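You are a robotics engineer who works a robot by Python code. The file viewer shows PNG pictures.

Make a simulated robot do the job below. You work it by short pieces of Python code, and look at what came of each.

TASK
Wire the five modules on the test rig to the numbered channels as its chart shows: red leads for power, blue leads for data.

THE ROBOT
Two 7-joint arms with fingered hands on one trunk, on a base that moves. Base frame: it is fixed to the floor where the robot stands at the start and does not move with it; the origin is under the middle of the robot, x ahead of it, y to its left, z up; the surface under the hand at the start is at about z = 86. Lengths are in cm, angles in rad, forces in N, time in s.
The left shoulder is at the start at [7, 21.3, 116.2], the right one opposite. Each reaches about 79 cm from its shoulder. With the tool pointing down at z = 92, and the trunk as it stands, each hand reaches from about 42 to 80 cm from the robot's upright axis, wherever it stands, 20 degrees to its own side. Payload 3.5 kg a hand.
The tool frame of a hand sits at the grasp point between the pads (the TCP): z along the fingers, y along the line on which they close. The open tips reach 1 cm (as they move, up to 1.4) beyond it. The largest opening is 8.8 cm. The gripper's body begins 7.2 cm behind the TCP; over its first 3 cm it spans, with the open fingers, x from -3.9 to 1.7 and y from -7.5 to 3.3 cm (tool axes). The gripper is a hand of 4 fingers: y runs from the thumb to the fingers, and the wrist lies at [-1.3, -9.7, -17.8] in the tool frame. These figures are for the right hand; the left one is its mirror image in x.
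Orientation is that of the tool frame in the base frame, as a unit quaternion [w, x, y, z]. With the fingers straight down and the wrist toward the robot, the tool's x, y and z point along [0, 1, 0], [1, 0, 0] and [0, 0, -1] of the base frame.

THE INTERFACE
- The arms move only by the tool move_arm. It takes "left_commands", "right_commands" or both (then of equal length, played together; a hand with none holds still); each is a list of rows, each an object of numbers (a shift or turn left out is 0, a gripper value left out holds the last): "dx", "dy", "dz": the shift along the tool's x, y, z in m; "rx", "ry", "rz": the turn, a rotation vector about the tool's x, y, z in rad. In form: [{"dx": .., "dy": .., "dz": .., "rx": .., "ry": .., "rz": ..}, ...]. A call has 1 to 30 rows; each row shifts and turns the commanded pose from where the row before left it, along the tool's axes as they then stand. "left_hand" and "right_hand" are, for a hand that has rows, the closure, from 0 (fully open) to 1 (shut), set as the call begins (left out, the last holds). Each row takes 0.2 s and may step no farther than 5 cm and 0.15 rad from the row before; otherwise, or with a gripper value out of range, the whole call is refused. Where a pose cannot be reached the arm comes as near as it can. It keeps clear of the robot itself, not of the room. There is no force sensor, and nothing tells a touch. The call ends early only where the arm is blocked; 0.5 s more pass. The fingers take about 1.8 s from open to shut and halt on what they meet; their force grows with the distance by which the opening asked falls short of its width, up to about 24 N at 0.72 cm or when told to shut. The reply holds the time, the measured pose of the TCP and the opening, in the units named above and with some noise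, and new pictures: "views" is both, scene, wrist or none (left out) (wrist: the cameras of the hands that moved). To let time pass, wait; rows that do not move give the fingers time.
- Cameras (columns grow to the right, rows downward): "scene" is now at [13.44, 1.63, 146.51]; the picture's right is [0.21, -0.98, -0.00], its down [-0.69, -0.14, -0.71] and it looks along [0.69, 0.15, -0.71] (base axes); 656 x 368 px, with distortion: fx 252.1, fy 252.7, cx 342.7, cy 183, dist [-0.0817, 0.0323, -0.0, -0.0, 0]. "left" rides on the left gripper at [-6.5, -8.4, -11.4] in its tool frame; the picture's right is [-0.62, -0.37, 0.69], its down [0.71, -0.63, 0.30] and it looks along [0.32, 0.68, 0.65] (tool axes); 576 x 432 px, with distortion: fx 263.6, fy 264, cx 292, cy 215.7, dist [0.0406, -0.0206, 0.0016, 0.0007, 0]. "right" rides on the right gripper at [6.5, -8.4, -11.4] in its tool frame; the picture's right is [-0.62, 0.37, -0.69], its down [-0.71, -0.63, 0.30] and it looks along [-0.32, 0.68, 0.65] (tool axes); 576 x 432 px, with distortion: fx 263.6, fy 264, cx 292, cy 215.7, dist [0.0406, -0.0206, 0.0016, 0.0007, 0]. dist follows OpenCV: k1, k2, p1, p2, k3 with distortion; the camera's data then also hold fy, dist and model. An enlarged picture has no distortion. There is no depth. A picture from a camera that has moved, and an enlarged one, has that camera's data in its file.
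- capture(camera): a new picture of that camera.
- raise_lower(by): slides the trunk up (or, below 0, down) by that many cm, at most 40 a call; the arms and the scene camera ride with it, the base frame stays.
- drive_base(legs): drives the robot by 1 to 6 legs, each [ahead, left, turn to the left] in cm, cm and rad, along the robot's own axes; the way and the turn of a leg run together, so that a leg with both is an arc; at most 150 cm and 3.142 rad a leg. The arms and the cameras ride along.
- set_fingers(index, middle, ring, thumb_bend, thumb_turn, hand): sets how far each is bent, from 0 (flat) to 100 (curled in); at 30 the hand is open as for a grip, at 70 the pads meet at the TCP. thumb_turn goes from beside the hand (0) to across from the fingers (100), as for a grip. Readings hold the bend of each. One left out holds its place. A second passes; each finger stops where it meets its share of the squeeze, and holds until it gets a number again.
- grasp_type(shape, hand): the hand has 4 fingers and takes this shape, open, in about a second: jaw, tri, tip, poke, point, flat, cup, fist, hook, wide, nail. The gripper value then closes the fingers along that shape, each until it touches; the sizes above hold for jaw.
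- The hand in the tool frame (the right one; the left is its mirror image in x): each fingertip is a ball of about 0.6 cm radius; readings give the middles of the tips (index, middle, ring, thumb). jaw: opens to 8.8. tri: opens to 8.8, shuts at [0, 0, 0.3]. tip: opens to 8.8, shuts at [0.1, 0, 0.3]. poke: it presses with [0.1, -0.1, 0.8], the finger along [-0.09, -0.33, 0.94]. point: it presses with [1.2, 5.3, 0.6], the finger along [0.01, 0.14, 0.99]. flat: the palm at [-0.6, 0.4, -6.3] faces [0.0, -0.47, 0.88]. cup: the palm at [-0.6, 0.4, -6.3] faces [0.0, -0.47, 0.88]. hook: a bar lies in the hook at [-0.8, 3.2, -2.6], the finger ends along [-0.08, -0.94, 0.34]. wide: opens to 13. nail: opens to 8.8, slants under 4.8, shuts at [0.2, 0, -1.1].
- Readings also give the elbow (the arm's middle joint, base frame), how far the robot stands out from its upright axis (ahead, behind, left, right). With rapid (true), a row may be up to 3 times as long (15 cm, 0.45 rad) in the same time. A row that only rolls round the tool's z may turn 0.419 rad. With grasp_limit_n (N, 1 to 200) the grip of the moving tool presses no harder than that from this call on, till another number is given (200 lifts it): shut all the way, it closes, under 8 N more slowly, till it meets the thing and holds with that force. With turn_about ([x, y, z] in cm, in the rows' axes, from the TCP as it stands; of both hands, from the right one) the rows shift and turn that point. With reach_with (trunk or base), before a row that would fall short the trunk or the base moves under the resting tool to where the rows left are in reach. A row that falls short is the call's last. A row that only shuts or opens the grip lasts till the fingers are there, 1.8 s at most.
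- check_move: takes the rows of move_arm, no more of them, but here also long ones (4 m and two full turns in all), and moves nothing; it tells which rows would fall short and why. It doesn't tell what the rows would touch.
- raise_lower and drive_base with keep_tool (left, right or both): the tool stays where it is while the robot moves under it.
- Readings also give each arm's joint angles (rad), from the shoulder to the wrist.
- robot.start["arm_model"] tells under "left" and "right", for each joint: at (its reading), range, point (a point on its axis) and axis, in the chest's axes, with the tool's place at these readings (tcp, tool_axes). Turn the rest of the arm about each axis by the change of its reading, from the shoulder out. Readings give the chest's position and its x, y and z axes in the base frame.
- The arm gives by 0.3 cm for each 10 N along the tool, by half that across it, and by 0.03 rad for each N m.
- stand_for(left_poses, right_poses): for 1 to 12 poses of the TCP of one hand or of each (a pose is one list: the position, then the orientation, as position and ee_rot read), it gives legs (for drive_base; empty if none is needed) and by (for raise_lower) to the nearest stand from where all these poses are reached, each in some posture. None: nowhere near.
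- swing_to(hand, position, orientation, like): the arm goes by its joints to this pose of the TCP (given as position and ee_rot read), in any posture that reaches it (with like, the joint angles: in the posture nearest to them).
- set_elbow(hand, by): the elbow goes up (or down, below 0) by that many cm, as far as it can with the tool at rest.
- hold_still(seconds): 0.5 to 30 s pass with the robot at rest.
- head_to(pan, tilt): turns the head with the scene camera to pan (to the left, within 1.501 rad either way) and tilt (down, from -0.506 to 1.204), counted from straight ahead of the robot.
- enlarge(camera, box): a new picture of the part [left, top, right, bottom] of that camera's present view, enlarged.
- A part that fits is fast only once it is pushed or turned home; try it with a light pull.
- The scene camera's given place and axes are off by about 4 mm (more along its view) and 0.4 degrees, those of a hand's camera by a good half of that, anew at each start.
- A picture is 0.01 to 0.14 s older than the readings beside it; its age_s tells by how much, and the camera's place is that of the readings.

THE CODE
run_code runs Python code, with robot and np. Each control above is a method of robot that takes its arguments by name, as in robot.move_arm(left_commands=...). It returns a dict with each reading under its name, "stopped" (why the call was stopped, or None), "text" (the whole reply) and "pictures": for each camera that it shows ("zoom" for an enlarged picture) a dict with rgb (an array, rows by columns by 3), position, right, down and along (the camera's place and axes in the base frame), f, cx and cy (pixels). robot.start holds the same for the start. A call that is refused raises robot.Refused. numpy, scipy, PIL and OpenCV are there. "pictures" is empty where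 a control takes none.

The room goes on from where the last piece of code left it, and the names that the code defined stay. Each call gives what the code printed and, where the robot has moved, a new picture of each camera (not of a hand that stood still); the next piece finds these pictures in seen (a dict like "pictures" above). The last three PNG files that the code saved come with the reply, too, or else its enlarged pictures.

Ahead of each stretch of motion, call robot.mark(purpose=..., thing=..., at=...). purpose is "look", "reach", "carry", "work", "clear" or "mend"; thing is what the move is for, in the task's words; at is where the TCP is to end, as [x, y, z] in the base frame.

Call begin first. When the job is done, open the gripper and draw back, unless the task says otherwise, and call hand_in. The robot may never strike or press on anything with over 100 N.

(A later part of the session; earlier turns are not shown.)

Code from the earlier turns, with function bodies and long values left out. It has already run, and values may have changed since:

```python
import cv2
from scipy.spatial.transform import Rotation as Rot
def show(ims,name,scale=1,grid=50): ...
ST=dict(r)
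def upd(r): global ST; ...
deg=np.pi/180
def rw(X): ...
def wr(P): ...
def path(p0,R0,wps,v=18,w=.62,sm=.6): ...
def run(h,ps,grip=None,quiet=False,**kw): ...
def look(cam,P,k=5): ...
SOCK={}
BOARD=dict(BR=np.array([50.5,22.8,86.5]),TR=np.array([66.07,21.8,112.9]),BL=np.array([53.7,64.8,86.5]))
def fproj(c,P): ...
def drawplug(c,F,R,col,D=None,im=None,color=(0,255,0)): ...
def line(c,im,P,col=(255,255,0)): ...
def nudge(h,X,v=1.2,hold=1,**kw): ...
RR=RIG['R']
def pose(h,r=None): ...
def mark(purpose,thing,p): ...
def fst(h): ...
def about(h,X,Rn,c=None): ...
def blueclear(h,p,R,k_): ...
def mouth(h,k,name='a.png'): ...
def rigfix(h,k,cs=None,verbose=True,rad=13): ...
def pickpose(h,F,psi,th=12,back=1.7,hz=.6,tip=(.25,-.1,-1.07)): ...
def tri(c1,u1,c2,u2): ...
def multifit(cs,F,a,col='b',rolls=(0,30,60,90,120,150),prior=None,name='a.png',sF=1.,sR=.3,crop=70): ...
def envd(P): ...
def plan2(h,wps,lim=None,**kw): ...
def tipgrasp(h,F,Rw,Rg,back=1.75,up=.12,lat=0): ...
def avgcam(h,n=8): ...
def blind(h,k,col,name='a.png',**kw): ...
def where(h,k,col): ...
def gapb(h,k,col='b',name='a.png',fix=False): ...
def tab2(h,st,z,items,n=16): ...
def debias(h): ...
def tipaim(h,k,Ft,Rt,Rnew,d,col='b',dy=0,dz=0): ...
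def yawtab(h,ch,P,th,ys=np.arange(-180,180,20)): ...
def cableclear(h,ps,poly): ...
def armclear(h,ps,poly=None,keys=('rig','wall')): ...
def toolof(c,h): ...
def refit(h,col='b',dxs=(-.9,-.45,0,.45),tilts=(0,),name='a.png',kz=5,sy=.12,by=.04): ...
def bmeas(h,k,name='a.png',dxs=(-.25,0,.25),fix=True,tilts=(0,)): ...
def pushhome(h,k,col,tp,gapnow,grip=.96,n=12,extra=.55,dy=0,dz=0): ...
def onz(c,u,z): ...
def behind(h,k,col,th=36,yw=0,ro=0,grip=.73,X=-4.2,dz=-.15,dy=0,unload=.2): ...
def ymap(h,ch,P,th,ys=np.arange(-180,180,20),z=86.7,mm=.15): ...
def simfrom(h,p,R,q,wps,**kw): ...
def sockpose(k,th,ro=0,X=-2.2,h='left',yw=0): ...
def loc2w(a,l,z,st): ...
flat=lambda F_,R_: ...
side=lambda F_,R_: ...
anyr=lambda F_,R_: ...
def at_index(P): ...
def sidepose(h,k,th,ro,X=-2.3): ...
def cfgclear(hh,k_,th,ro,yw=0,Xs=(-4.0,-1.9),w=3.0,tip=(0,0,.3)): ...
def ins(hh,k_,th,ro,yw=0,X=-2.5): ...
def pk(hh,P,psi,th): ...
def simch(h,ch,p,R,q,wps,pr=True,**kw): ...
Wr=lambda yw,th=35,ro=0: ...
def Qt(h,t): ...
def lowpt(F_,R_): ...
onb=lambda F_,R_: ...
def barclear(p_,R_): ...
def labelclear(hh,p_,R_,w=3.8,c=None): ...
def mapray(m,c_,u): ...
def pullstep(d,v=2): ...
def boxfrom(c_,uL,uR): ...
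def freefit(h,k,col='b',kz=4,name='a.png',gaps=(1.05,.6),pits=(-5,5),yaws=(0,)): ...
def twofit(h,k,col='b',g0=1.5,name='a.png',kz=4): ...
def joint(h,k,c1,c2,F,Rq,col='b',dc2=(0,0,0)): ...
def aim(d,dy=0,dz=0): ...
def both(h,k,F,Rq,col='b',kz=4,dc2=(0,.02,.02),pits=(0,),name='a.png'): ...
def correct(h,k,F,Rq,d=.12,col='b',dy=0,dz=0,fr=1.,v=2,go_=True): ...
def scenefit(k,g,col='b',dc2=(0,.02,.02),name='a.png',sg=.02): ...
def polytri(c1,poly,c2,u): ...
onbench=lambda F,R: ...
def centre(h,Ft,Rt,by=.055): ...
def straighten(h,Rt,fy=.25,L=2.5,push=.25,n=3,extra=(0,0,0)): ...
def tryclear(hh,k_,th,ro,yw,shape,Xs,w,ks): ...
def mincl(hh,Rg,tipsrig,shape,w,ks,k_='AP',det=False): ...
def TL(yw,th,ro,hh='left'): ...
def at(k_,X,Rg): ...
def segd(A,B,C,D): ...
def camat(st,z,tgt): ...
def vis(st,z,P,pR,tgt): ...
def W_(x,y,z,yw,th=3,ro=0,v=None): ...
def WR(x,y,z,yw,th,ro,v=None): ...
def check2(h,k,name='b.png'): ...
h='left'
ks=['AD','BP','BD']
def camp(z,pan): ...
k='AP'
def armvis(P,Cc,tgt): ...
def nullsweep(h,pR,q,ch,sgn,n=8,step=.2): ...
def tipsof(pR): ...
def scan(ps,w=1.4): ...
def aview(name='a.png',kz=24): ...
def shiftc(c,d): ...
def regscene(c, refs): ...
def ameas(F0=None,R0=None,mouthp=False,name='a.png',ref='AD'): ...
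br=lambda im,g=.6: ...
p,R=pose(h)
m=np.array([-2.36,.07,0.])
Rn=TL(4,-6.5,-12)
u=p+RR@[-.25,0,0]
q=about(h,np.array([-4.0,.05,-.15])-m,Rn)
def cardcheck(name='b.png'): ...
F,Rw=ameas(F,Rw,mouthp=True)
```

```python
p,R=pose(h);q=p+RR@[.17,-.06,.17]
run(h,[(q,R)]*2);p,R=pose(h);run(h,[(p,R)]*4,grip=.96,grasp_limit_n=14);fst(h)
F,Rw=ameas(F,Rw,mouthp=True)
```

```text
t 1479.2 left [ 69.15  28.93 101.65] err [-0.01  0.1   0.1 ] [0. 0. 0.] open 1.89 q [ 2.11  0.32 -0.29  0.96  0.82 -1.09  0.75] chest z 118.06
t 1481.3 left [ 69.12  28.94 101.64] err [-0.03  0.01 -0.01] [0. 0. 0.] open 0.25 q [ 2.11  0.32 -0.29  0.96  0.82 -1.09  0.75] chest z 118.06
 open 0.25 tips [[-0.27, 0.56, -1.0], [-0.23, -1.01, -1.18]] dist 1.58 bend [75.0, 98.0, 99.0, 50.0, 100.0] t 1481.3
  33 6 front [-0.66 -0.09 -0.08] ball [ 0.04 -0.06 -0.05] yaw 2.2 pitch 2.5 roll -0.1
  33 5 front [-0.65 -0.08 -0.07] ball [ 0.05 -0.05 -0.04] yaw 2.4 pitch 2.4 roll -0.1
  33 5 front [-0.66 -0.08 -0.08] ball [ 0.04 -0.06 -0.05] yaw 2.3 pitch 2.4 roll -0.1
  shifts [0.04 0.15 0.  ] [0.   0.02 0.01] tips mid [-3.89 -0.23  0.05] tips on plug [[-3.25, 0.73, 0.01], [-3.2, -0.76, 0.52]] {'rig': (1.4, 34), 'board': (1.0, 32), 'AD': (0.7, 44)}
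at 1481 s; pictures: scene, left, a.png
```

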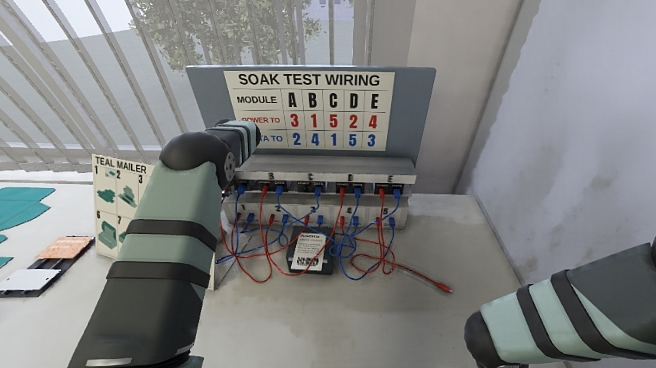

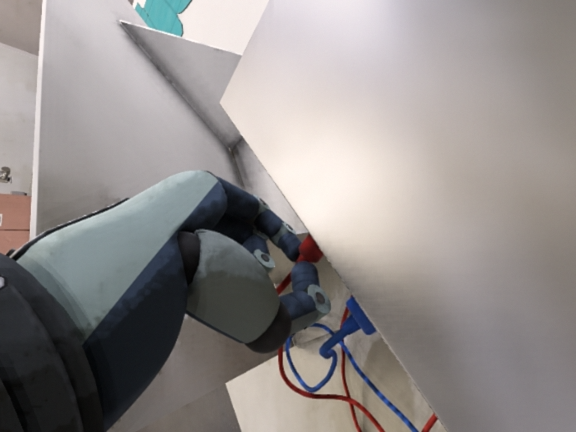

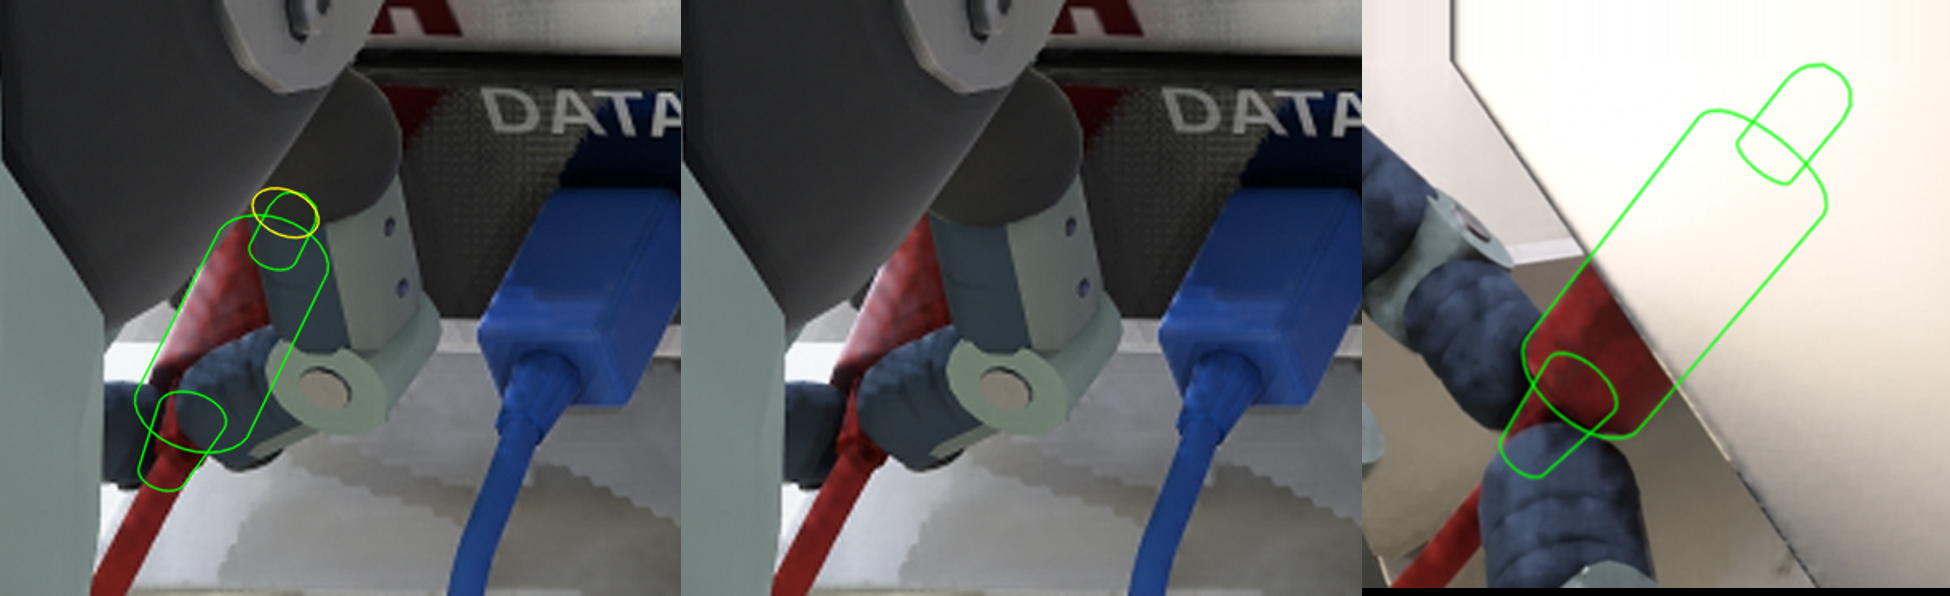

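```python
p,R=pose(h);a=p+RR@[.2,.17,0];q=p+RR@[1.2,.2,0]
run(h,path(p,R,[(a,R),(q,R)],v=1.2,sm=.2)+[(q,R)]);fst(h)
F,Rw=ameas(rw(SOCK[k]+[-.2,0,0]),RR,mouthp=True)
```

```text
t 1483.1 left [ 69.88  29.21 101.62] err [-0.41 -0.05 -0.02] [ 0.1  0.1 -0. ] open 0.21 q [ 2.05  0.32 -0.32  0.86  0.79 -1.16  0.76] chest z 118.0
 open 0.21 tips [[-0.31, 0.6, -0.86], [0.18, -1.23, -1.08]] dist 1.91 bend [74.0, 94.0, 96.0, 50.0, 100.0] t 1483.1
  8 0 front [-1.58  0.11 -0.34] ball [-0.98 -0.   -0.  ] yaw -10.4 pitch 28.6 roll 1.5
  3 0 front [-0.79  0.09 -0.14] ball [-0.11 -0.   -0.  ] yaw -7.5 pitch 11.7 roll 0.5
  3 0 front [-1.04  0.11 -0.25] ball [-0.39 -0.   -0.  ] yaw -9.4 pitch 20.8 roll 1.8
  shifts [0.24 0.25 0.  ] [0.01 0.02 0.02] tips mid [-3.11 -0.11  0.07] tips on plug [[-1.25, 0.42, 0.75], [-0.93, -1.35, 1.38]] {'rig': (0.5, 34), 'board': (1.0, 46), 'AD': (0.7, 44)}
at 1483 s; pictures: scene, left, a.png
```

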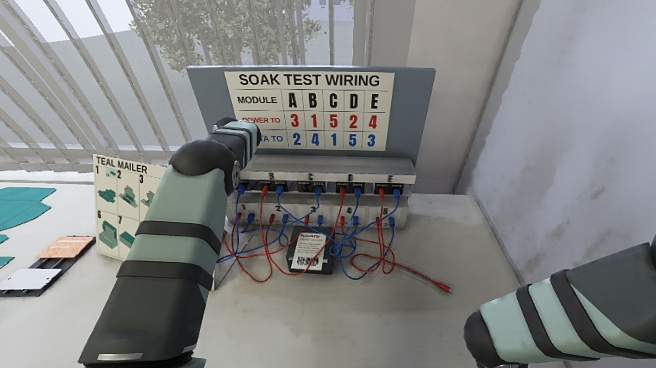

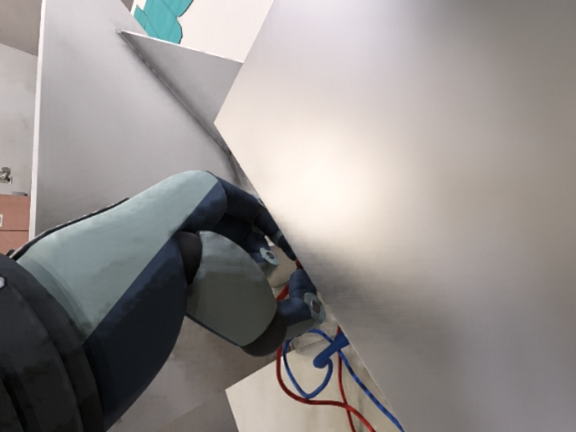

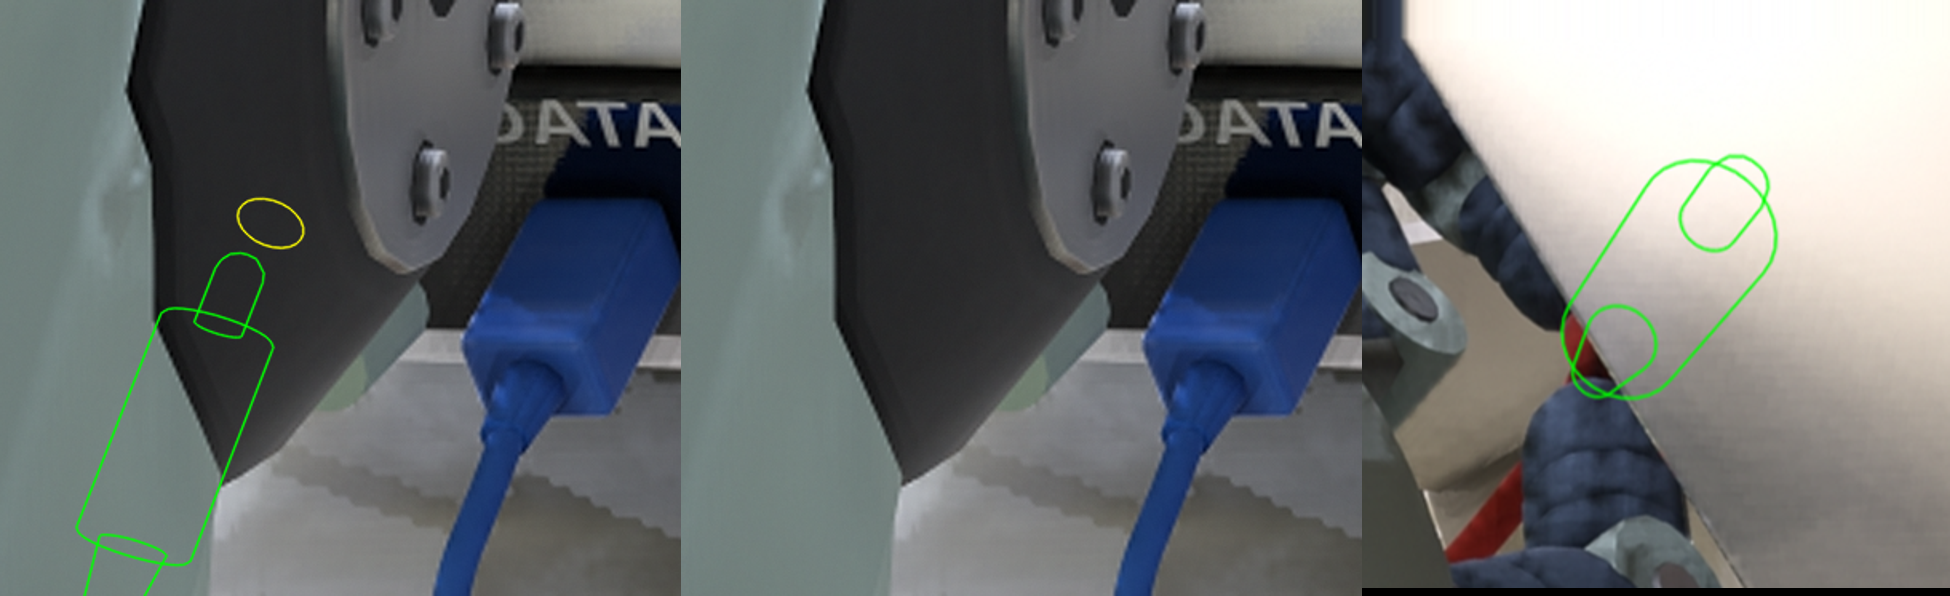

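```python
c=look(h,[rw(SOCK[k]+[-3.2,-1.8,0])],3.2);p,R=toolof(c,h);print((wr(c['position'])-SOCK[k]).round(2),(wr(np.array(ST[h+'_fingertips'])[[0,3]]@R.T+p)-SOCK[k]).round(2))
c_=shiftc(c,RR@[0,.1,0]);im=drawplug(c_,rw(SOCK['AD']),RR,'b');im=drawplug(dict(c_,rgb=im),rw(SOCK['AP']),RR,'r')
show([im,br(c['rgb'],.7)],'a.png',scale=1.7,grid=0)
```

```text
[ 4.57 -5.47 11.09] [[-3.18  0.53 -0.26]
 [-3.51 -1.23  0.4 ]]
at 1483 s; pictures: a.png
```

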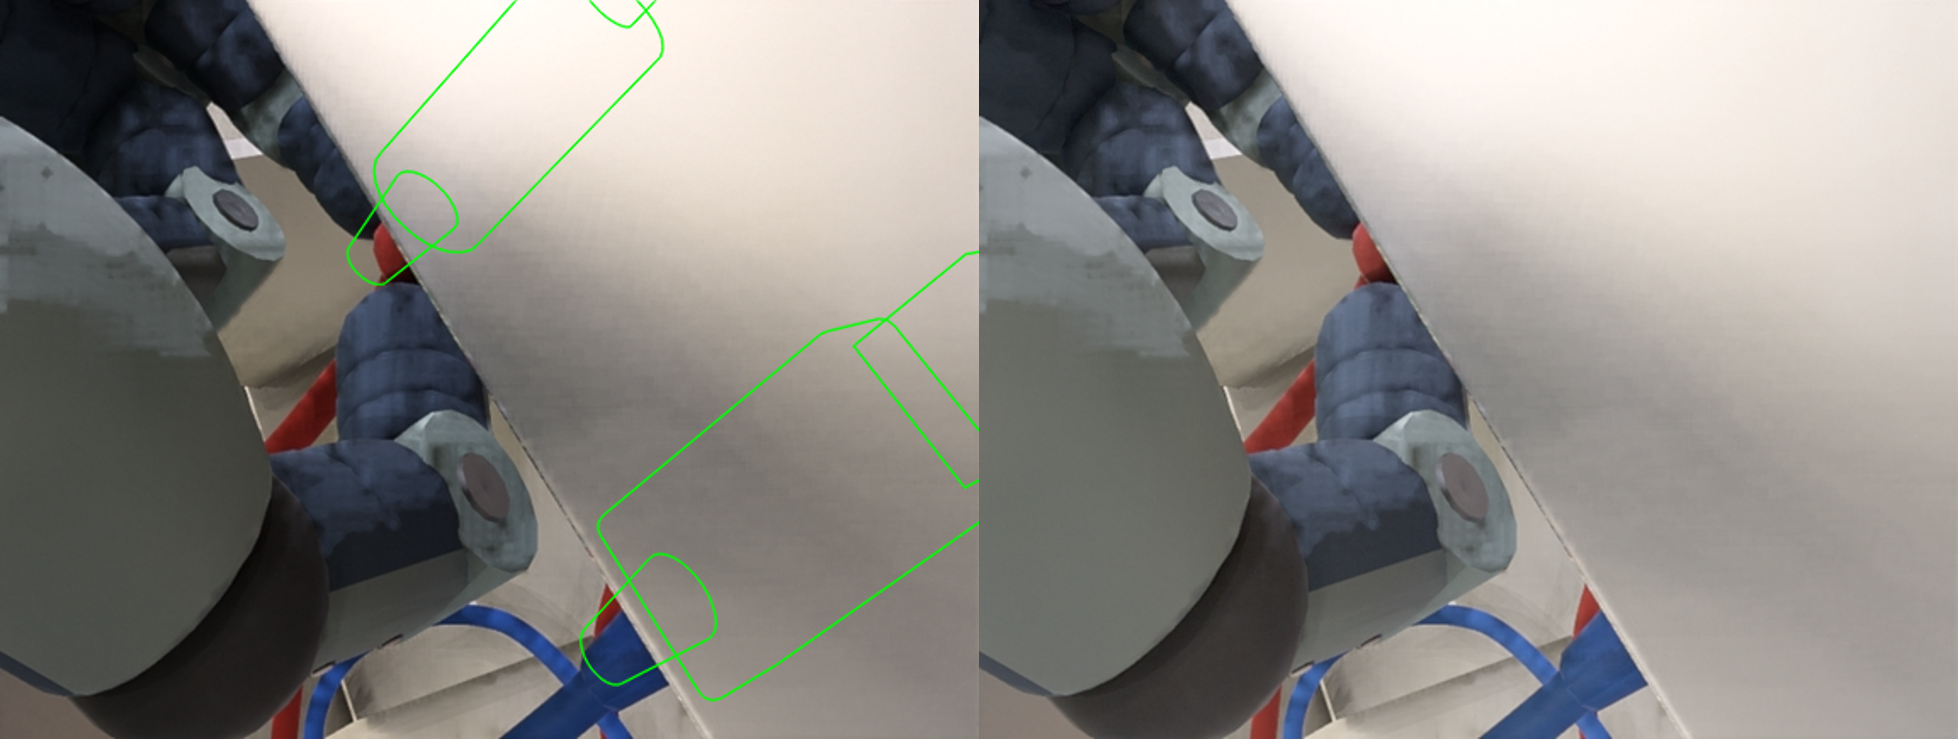

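```python
nudge(h,[-.12,.42,0],v=.8,hold=2);fst(h)
def hview(name='a.png',dy=.1,g=0):
    c=look(h,[rw(SOCK[k]+[-3.2,-1.8,0])],3.2);p,R=toolof(c,h);print('tips',(wr(np.array(ST[h+'_fingertips'])[[0,3]]@R.T+p)-SOCK[k]).round(2).tolist())
    c_=shiftc(c,RR@[0,dy,0]);im=drawplug(c_,rw(SOCK['AD']),RR,'b');im=drawplug(dict(c_,rgb=im),rw(SOCK['AP']+[-g,0,0]),RR,'r')
    c2=look('scene',[rw(SOCK[k]+[-1.5,-1.7,0])],20);c2=shiftc(c2,RR@[0,.01,.025]);im2=drawplug(dict(c2,rgb=br(c2['rgb'],.7)),rw(SOCK['AP']+[-g,0,0]),RR,'r')
    show([im[:,80:-90],br(c['rgb'],.7)[:,80:-90],im2[:,100:-130]],name,scale=1.55,grid=0)
hview()
```

```text
t 1484.4 left [ 69.93  29.45 101.64] err [ 0.21 -0.17  0.02] [-0.1 -0.1  0. ] open 0.21 q [ 2.05  0.33 -0.33  0.86  0.79 -1.15  0.75] chest z 117.98
 open 0.21 tips [[-0.3, 0.7, -1.0], [0.23, -1.18, -1.13]] dist 1.96 bend [75.0, 94.0, 96.0, 50.0, 100.0] t 1484.4
tips [[-3.12, 0.94, -0.29], [-3.49, -0.89, 0.3]]
at 1484 s; pictures: scene, left, a.png
```

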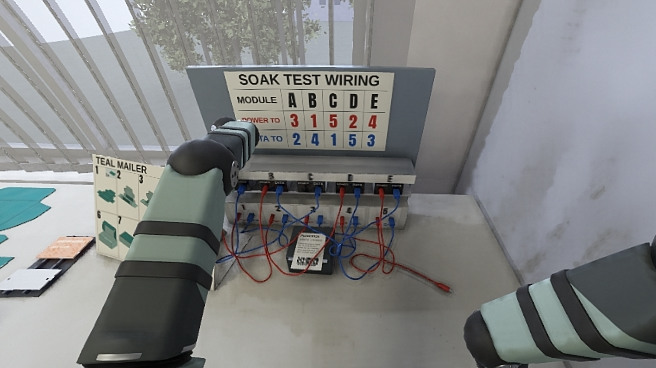

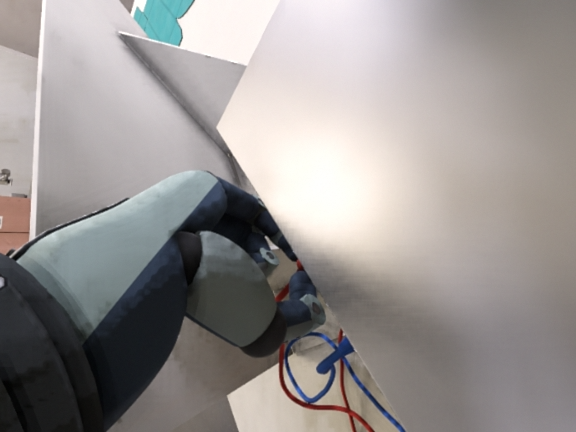

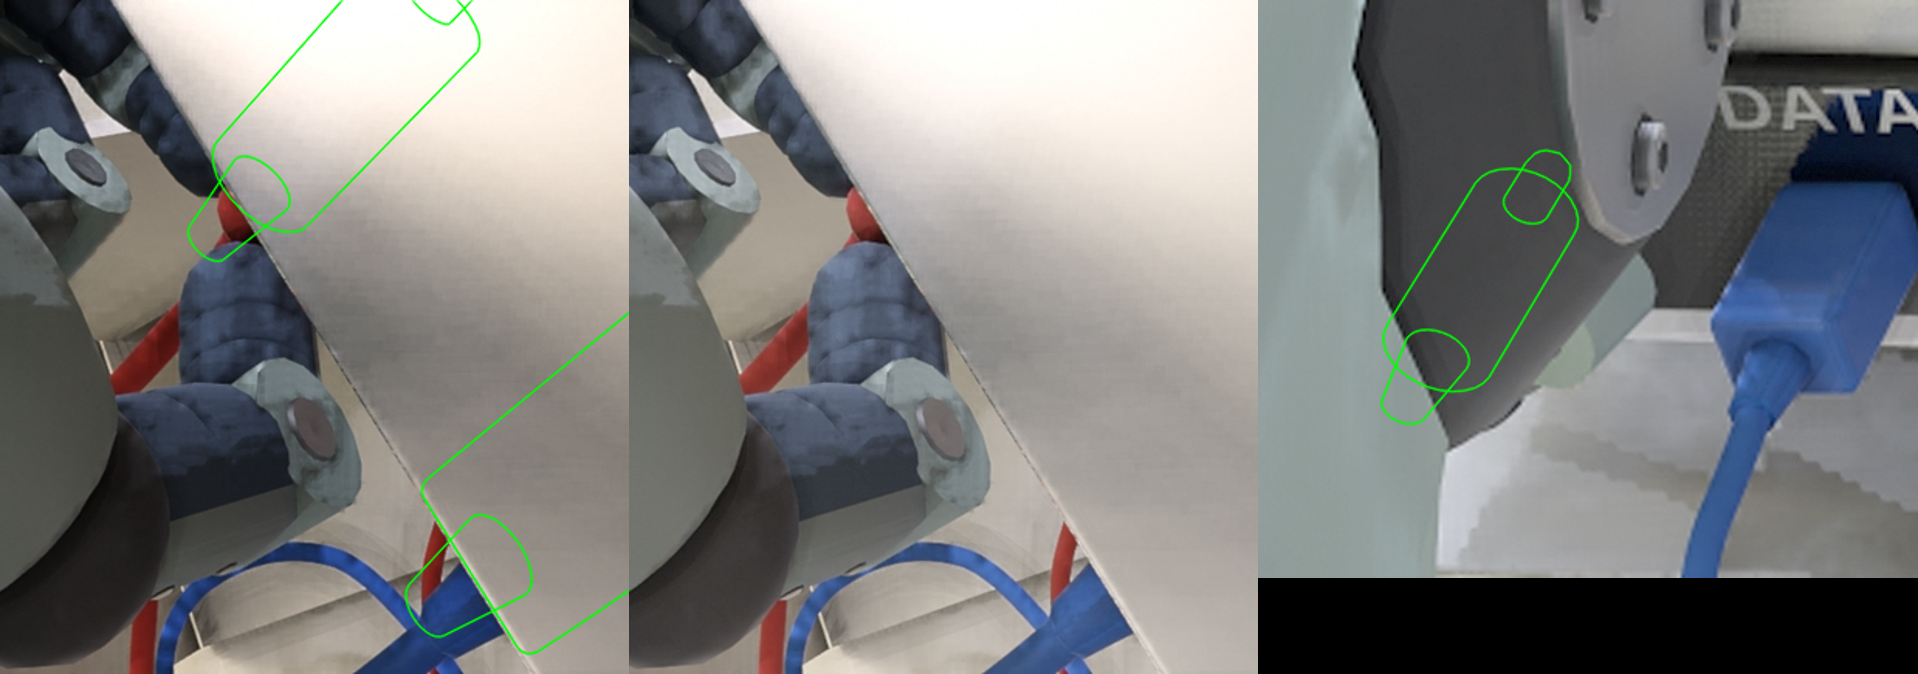

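```python
mark('look','red plug in module A power: view past the elbow',pose(h)[0])
r=upd(robot.head_to(pan=-.1,tilt=.72))
c2=look('scene',[rw(SOCK[k]+[-1.8,-1.7,0])],20);d2=regscene(c2,['AD']);print((d2@RR).round(2));c2=shiftc(c2,d2)
c2b=dict(c2,rgb=br(c2['rgb'],.7));im2=drawplug(c2b,rw(SOCK['AP']),RR,'r');im2=drawplug(dict(c2,rgb=im2),rw(SOCK['AD']),RR,'b');show([im2[:,60:-60],c2b['rgb'][:,60:-60]],'a.png',scale=1.8,grid=0)
```

```text
[-0.01 -0.01 -0.02]
at 1486 s; pictures: scene, a.png
```

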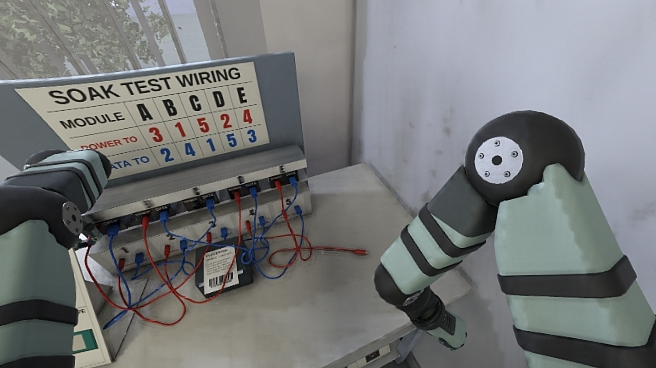

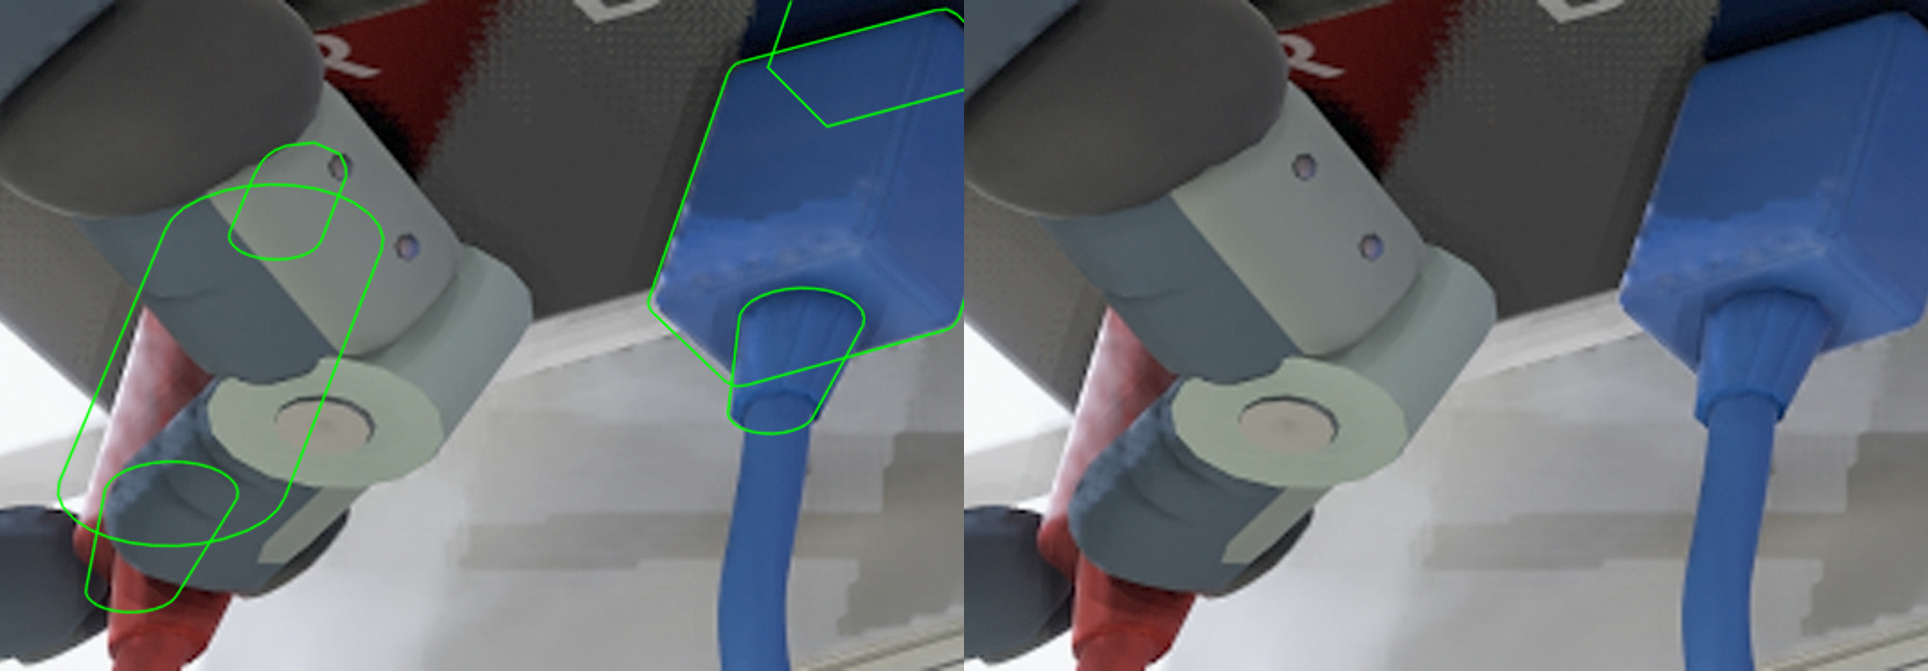

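```python
c1=look(h,[rw(SOCK[k]+[-3.2,-1.8,0])],3.2);Pt=rw(SOCK[k]+[-2.8,.55,.3])
Jf=lambda c,P,s:np.array([(fproj(c,np.array([P+RR[:,i]*.1]))[0]-fproj(c,np.array([P]))[0])/.1 for i in range(3)]).T*s
J1=Jf(c1,Pt,1.55);J2=Jf(c2,Pt,1.8);print(J1.round(0),J2.round(0))
A=np.r_[J1/5,J2/5];y=np.r_[np.array([-8,40])/5,np.array([15,42])/5];x,res,_,_=np.linalg.lstsq(A,y,rcond=None);print('tail offset from flush',x.round(2),res)
g=-x[0];Rw=RR@Rot.from_euler('z',-x[1]/(2.8+g)).as_matrix()@Rot.from_euler('y',x[2]/(2.8+g)).as_matrix();F=rw(SOCK[k])-Rw[:,0]*g
im2=drawplug(c2b,F,Rw,'r');c1s=shiftc(c1,RR@[-.02,.3,0]);im1=drawplug(c1s,F,Rw,'r');im1=drawplug(dict(c1s,rgb=im1),rw(SOCK['AD']),RR,'b');show([im2[:,60:-160],im1[:,80:-90]],'a.png',scale=1.9,grid=0)
```

```text
[[ 53. -46. -62.]
 [-60. -72.   2.]] [[  40. -156.  -87.]
 [ -96.   43.  -74.]]
tail offset from flush [-0.44 -0.17 -0.09] [0.339]
at 1486 s; pictures: a.png
```

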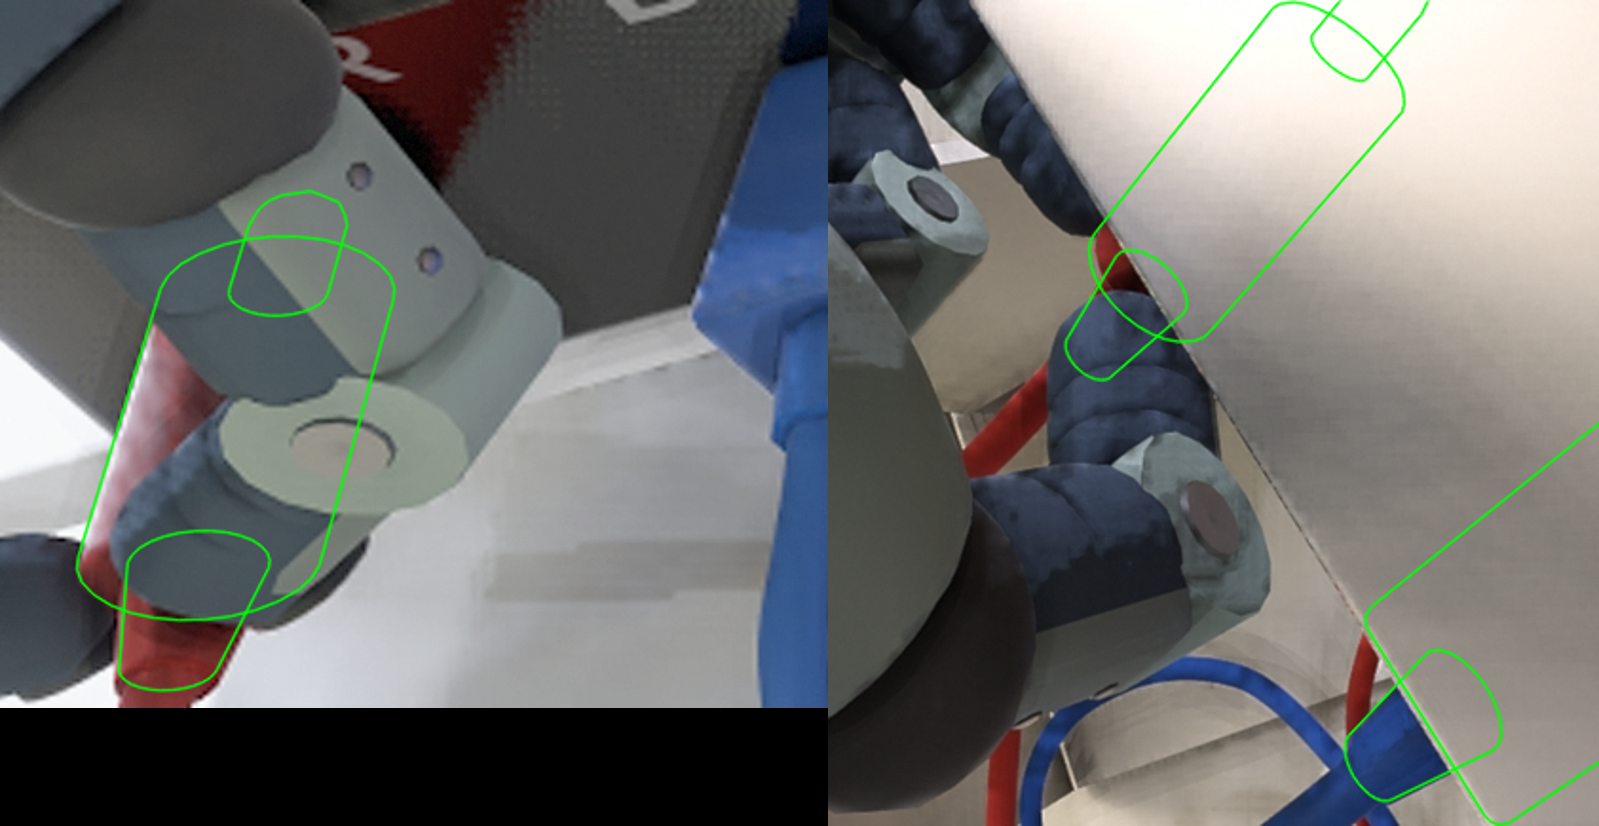

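```python
mark('work','red plug in module A power: push it home from behind',pose(h)[0]+RR@[.3,0,0])
nudge(h,[.12,.22,.13],v=.7,hold=2);fst(h)
def sview(name='a.png'):
    c2=look('scene',[rw(SOCK[k]+[-2.2,-1.5,0])],17);d2=regscene(c2,['AD']);c2=shiftc(c2,d2);c2b=dict(c2,rgb=br(c2['rgb'],.7))
    im2=drawplug(c2b,rw(SOCK['AP']),RR,'r');c=look(h,[rw(SOCK[k]+[-3.2,-1.8,0])],3.2);p,R=toolof(c,h);print('tips',(wr(np.array(ST[h+'_fingertips'])[[0,3]]@R.T+p)-SOCK[k]).round(2).tolist())
    c_=shiftc(c,RR@[0,.2,0]);im=drawplug(c_,rw(SOCK['AD']),RR,'b');im=drawplug(dict(c_,rgb=im),rw(SOCK['AP']),RR,'r')
    show([im2[:,60:-250],c2b['rgb'][:,60:-250],im[:,80:-130]],name,scale=1.8,grid=0);return c,c2
c1,c2=sview()
```

```text
t 1487.0 left [ 69.91  29.81 101.66] err [-0.11  0.11 -0.12] [-0.   0.1 -0.1] open 0.18 q [ 2.05  0.33 -0.34  0.85  0.78 -1.16  0.75] chest z 117.98
 open 0.18 tips [[-0.3, 0.7, -1.0], [0.33, -1.17, -1.08]] dist 1.97 bend [75.0, 94.0, 96.0, 50.0, 100.0] t 1487.0
tips [[-3.17, 1.35, -0.06], [-3.65, -0.48, 0.5]]
at 1487 s; pictures: scene, a.png
```

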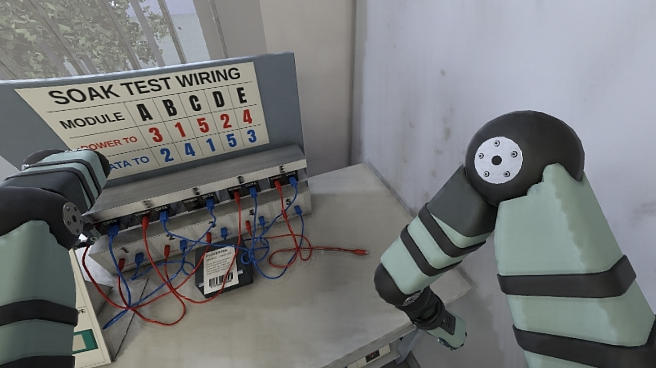

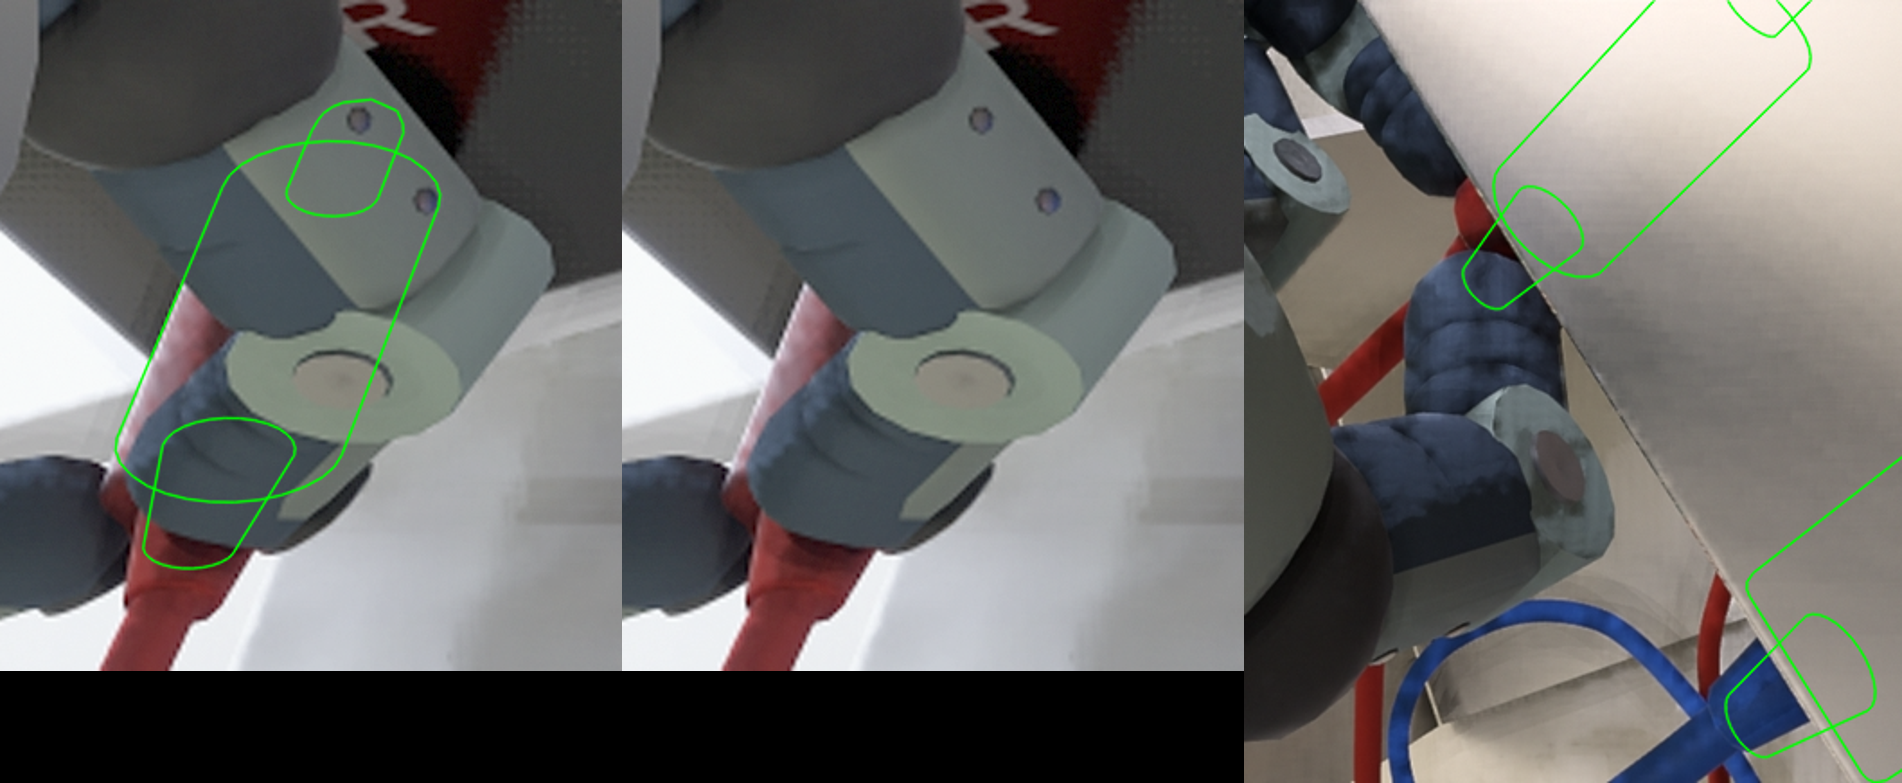

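```python
for o_ in ((10,-3,-12),(12,-3,-12),(14,-2,-12),(14,0,-14),(18,0,-12),(18,2,-14),(22,3,-14),(22,5,-16),(28,8,-18)):
    Rg=TL(*o_);d_=RR.T@Rg@np.array([0,1.55,0]);print(o_,'index-thumb',d_.round(2),mincl(h,Rg,np.array([-4.0,0,0]),'nail',2.0,ks,det=True),mincl(h,Rg,np.array([-3.15,0,0]),'nail',.7,ks,det=True))
# the shelf's real front edge, from the picture just taken
g=cv2.cvtColor(c1['rgb'],cv2.COLOR_RGB2GRAY)
for Zs in (20.5,21,21.5,22.2):
    u=fproj(c1,rw(np.array([[0,22,Zs],[0,24,Zs]])));print(Zs,u.round(0).tolist())
print((np.array([1500,222])-[1244,0])/1.8+[80,0])
```

```text
(10, -3, -12) index-thumb [-0.27  1.49 -0.32] {'rig': (1.6, 34), 'board': (0.9, 42), 'AD': (0.5, 44)} {'rig': (0.7, 34), 'board': (1.2, 46), 'AD': (0.7, 44)}
(12, -3, -12) index-thumb [-0.32  1.48 -0.32] {'rig': (1.5, 34), 'board': (0.7, 42), 'AD': (0.5, 44)} {'rig': (0.6, 34), 'board': (1.3, 46), 'AD': (0.7, 44)}
(14, -2, -12) index-thumb [-0.37  1.47 -0.31] {'rig': (1.4, 36), 'board': (0.6, 42), 'AD': (0.5, 44)} {'rig': (0.5, 36), 'board': (1.4, 32), 'AD': (0.7, 44)}
(14, 0, -14) index-thumb [-0.37  1.46 -0.36] {'rig': (1.6, 34), 'board': (0.5, 42), 'AD': (0.6, 44)} {'rig': (0.8, 34), 'board': (1.2, 32), 'AD': (0.8, 44)}
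(18, 0, -12) index-thumb [-0.48  1.44 -0.31] {'rig': (1.3, 36), 'board': (0.2, 42), 'AD': (0.4, 44)} {'rig': (0.4, 36), 'board': (1.4, 42), 'AD': (0.7, 44)}
(18, 2, -14) index-thumb [-0.48  1.43 -0.36] {'rig': (1.6, 34), 'board': (0.1, 42), 'AD': (0.6, 44)} {'rig': (0.7, 34), 'board': (1.3, 42), 'AD': (0.8, 44)}
(22, 3, -14) index-thumb [-0.58  1.39 -0.35] {'rig': (1.4, 36), 'board': (-0.1, 42), 'AD': (0.6, 44)} {'rig': (0.5, 36), 'board': (1.1, 42), 'AD': (0.8, 44)}
(22, 5, -16) index-thumb [-0.58  1.38 -0.4 ] {'rig': (1.6, 34), 'board': (-0.2, 42), 'AD': (0.7, 44)} {'rig': (0.8, 34), 'board': (1.0, 42), 'AD': (0.9, 44)}
(28, 8, -18) index-thumb [-0.73  1.3  -0.42] {'rig': (1.6, 34), 'board': (-0.4, 42), 'AD': (0.8, 44)} {'rig': (0.7, 34), 'board': (0.8, 42), 'AD': (1.1, 44)}
20.5 [[272.0, 131.0], [178.0, -11.0]]
21 [[242.0, 135.0], [147.0, -13.0]]
21.5 [[209.0, 140.0], [114.0, -15.0]]
22.2 [[157.0, 147.0], [63.0, -19.0]]
[222.222 123.333]
at 1487 s; pictures: none, as the robot has not moved
```

```python
p,R=pose(h);Rn=TL(13,-2,-11)
tmid=np.array([-.25,-.22,-1.09])   # middle of the tips when shut on the relief
tgt_=rw(SOCK[k]+[-3.95,-.05,-.03]);q=tgt_-Rn@tmid;u=p+RR@[-.3,-.1,0]
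print((RR.T@(q-p)).round(2))
mark('mend','red plug in module A power: new bite behind its body',q)
run(h,[(u,R)]*3+path(u,R,[(q+RR@[-.25,0,0],Rn)],v=2.2,w=.3,sm=.3)+[(q+RR@[-.25,0,0],Rn)],grip=.81,grasp_limit_n=10);fst(h)
F,Rw=ameas(rw(SOCK[k]+[-.45,0,0]),RR,mouthp=True)
```

```text
[-0.86 -0.5  -0.19]
t 1489.1 left [ 69.21  29.22 101.55] err [0.36 0.02 0.08] [-0.2  0.2  0.3] open 1.81 q [ 2.08  0.32 -0.28  0.92  0.89 -1.11  0.86] chest z 117.86
 open 1.81 tips [[-0.21, 1.53, -1.02], [-0.17, -1.58, -1.14]] dist 3.11 bend [72.0, 93.0, 95.0, 50.0, 100.0] t 1489.1
  13 25 front [-0.37 -0.03 -0.03] ball [ 0.33 -0.04  0.02] yaw -0.7 pitch 3.7 roll 0.0
  27 9 front [-0.63  0.03 -0.1 ] ball [ 0.06 -0.   -0.01] yaw -2.6 pitch 7.6 roll 0.2
  12 24 front [-0.37 -0.03 -0.03] ball [ 0.33 -0.04  0.02] yaw -0.7 pitch 3.7 roll 0.0
  shifts [-0.07  0.2  -0.  ] [-0.01 -0.01 -0.02] tips mid [-3.99  0.37 -0.08] tips on plug [[-3.98, 1.84, -0.14], [-3.26, -1.12, 0.5]] {'rig': (1.4, 34), 'board': (0.8, 42), 'AD': (0.4, 44)}
at 1489 s; pictures: scene, left, a.png
```

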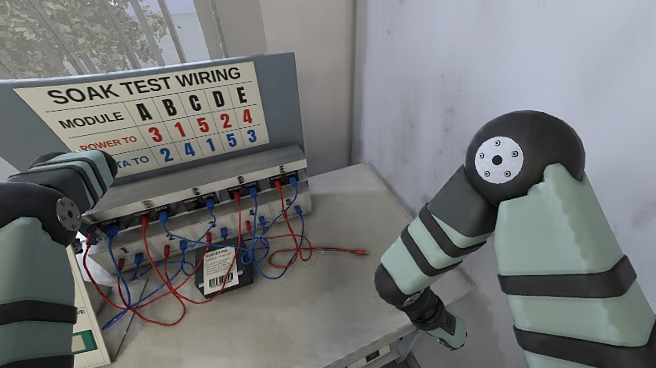

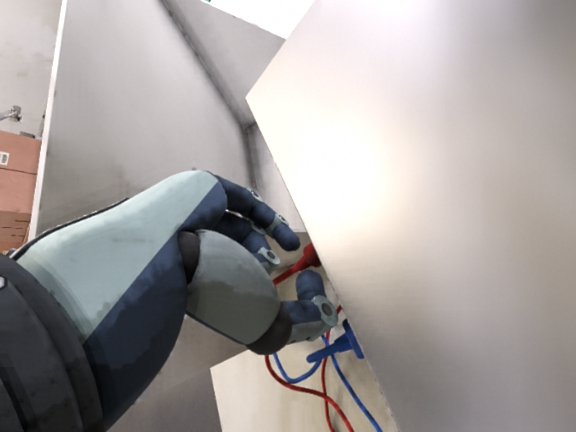

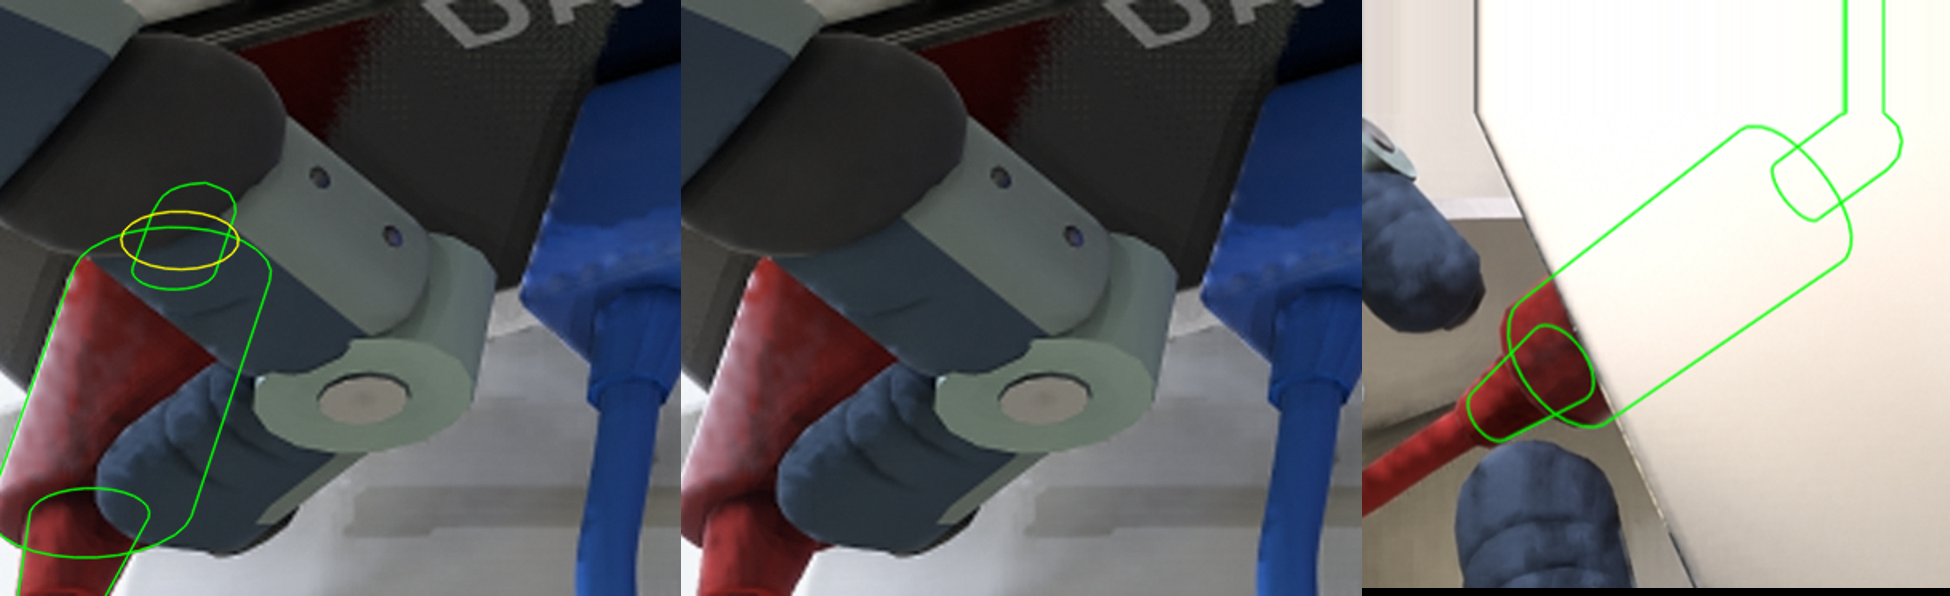

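```python
p,R=pose(h);q=p+RR@[-.06,-.14,-.03]
run(h,[(q,R)]*2);p,R=pose(h);run(h,[(p,R)]*5,grip=1.0,grasp_limit_n=20);fst(h)
c1,c2=sview()
```

```text
t 1489.6 left [ 69.11  29.12 101.51] err [-0.05  0.05 -0.01] [0. 0. 0.] open 1.81 q [ 2.08  0.32 -0.28  0.92  0.9  -1.11  0.86] chest z 117.86
t 1491.7 left [ 69.09  29.11 101.54] err [-0.02 -0.01  0.03] [ 0.  -0.1  0. ] open 0.0 q [ 2.08  0.32 -0.28  0.92  0.9  -1.11  0.86] chest z 117.86
 open 0.0 tips [[-0.26, 0.35, -1.0], [-0.14, -1.03, -1.19]] dist 1.40 bend [76.0, 98.0, 100.0, 50.0, 100.0] t 1491.7
tips [[-4.07, 0.38, -0.24], [-3.88, -0.93, 0.21]]
at 1492 s; pictures: scene, left, a.png
```

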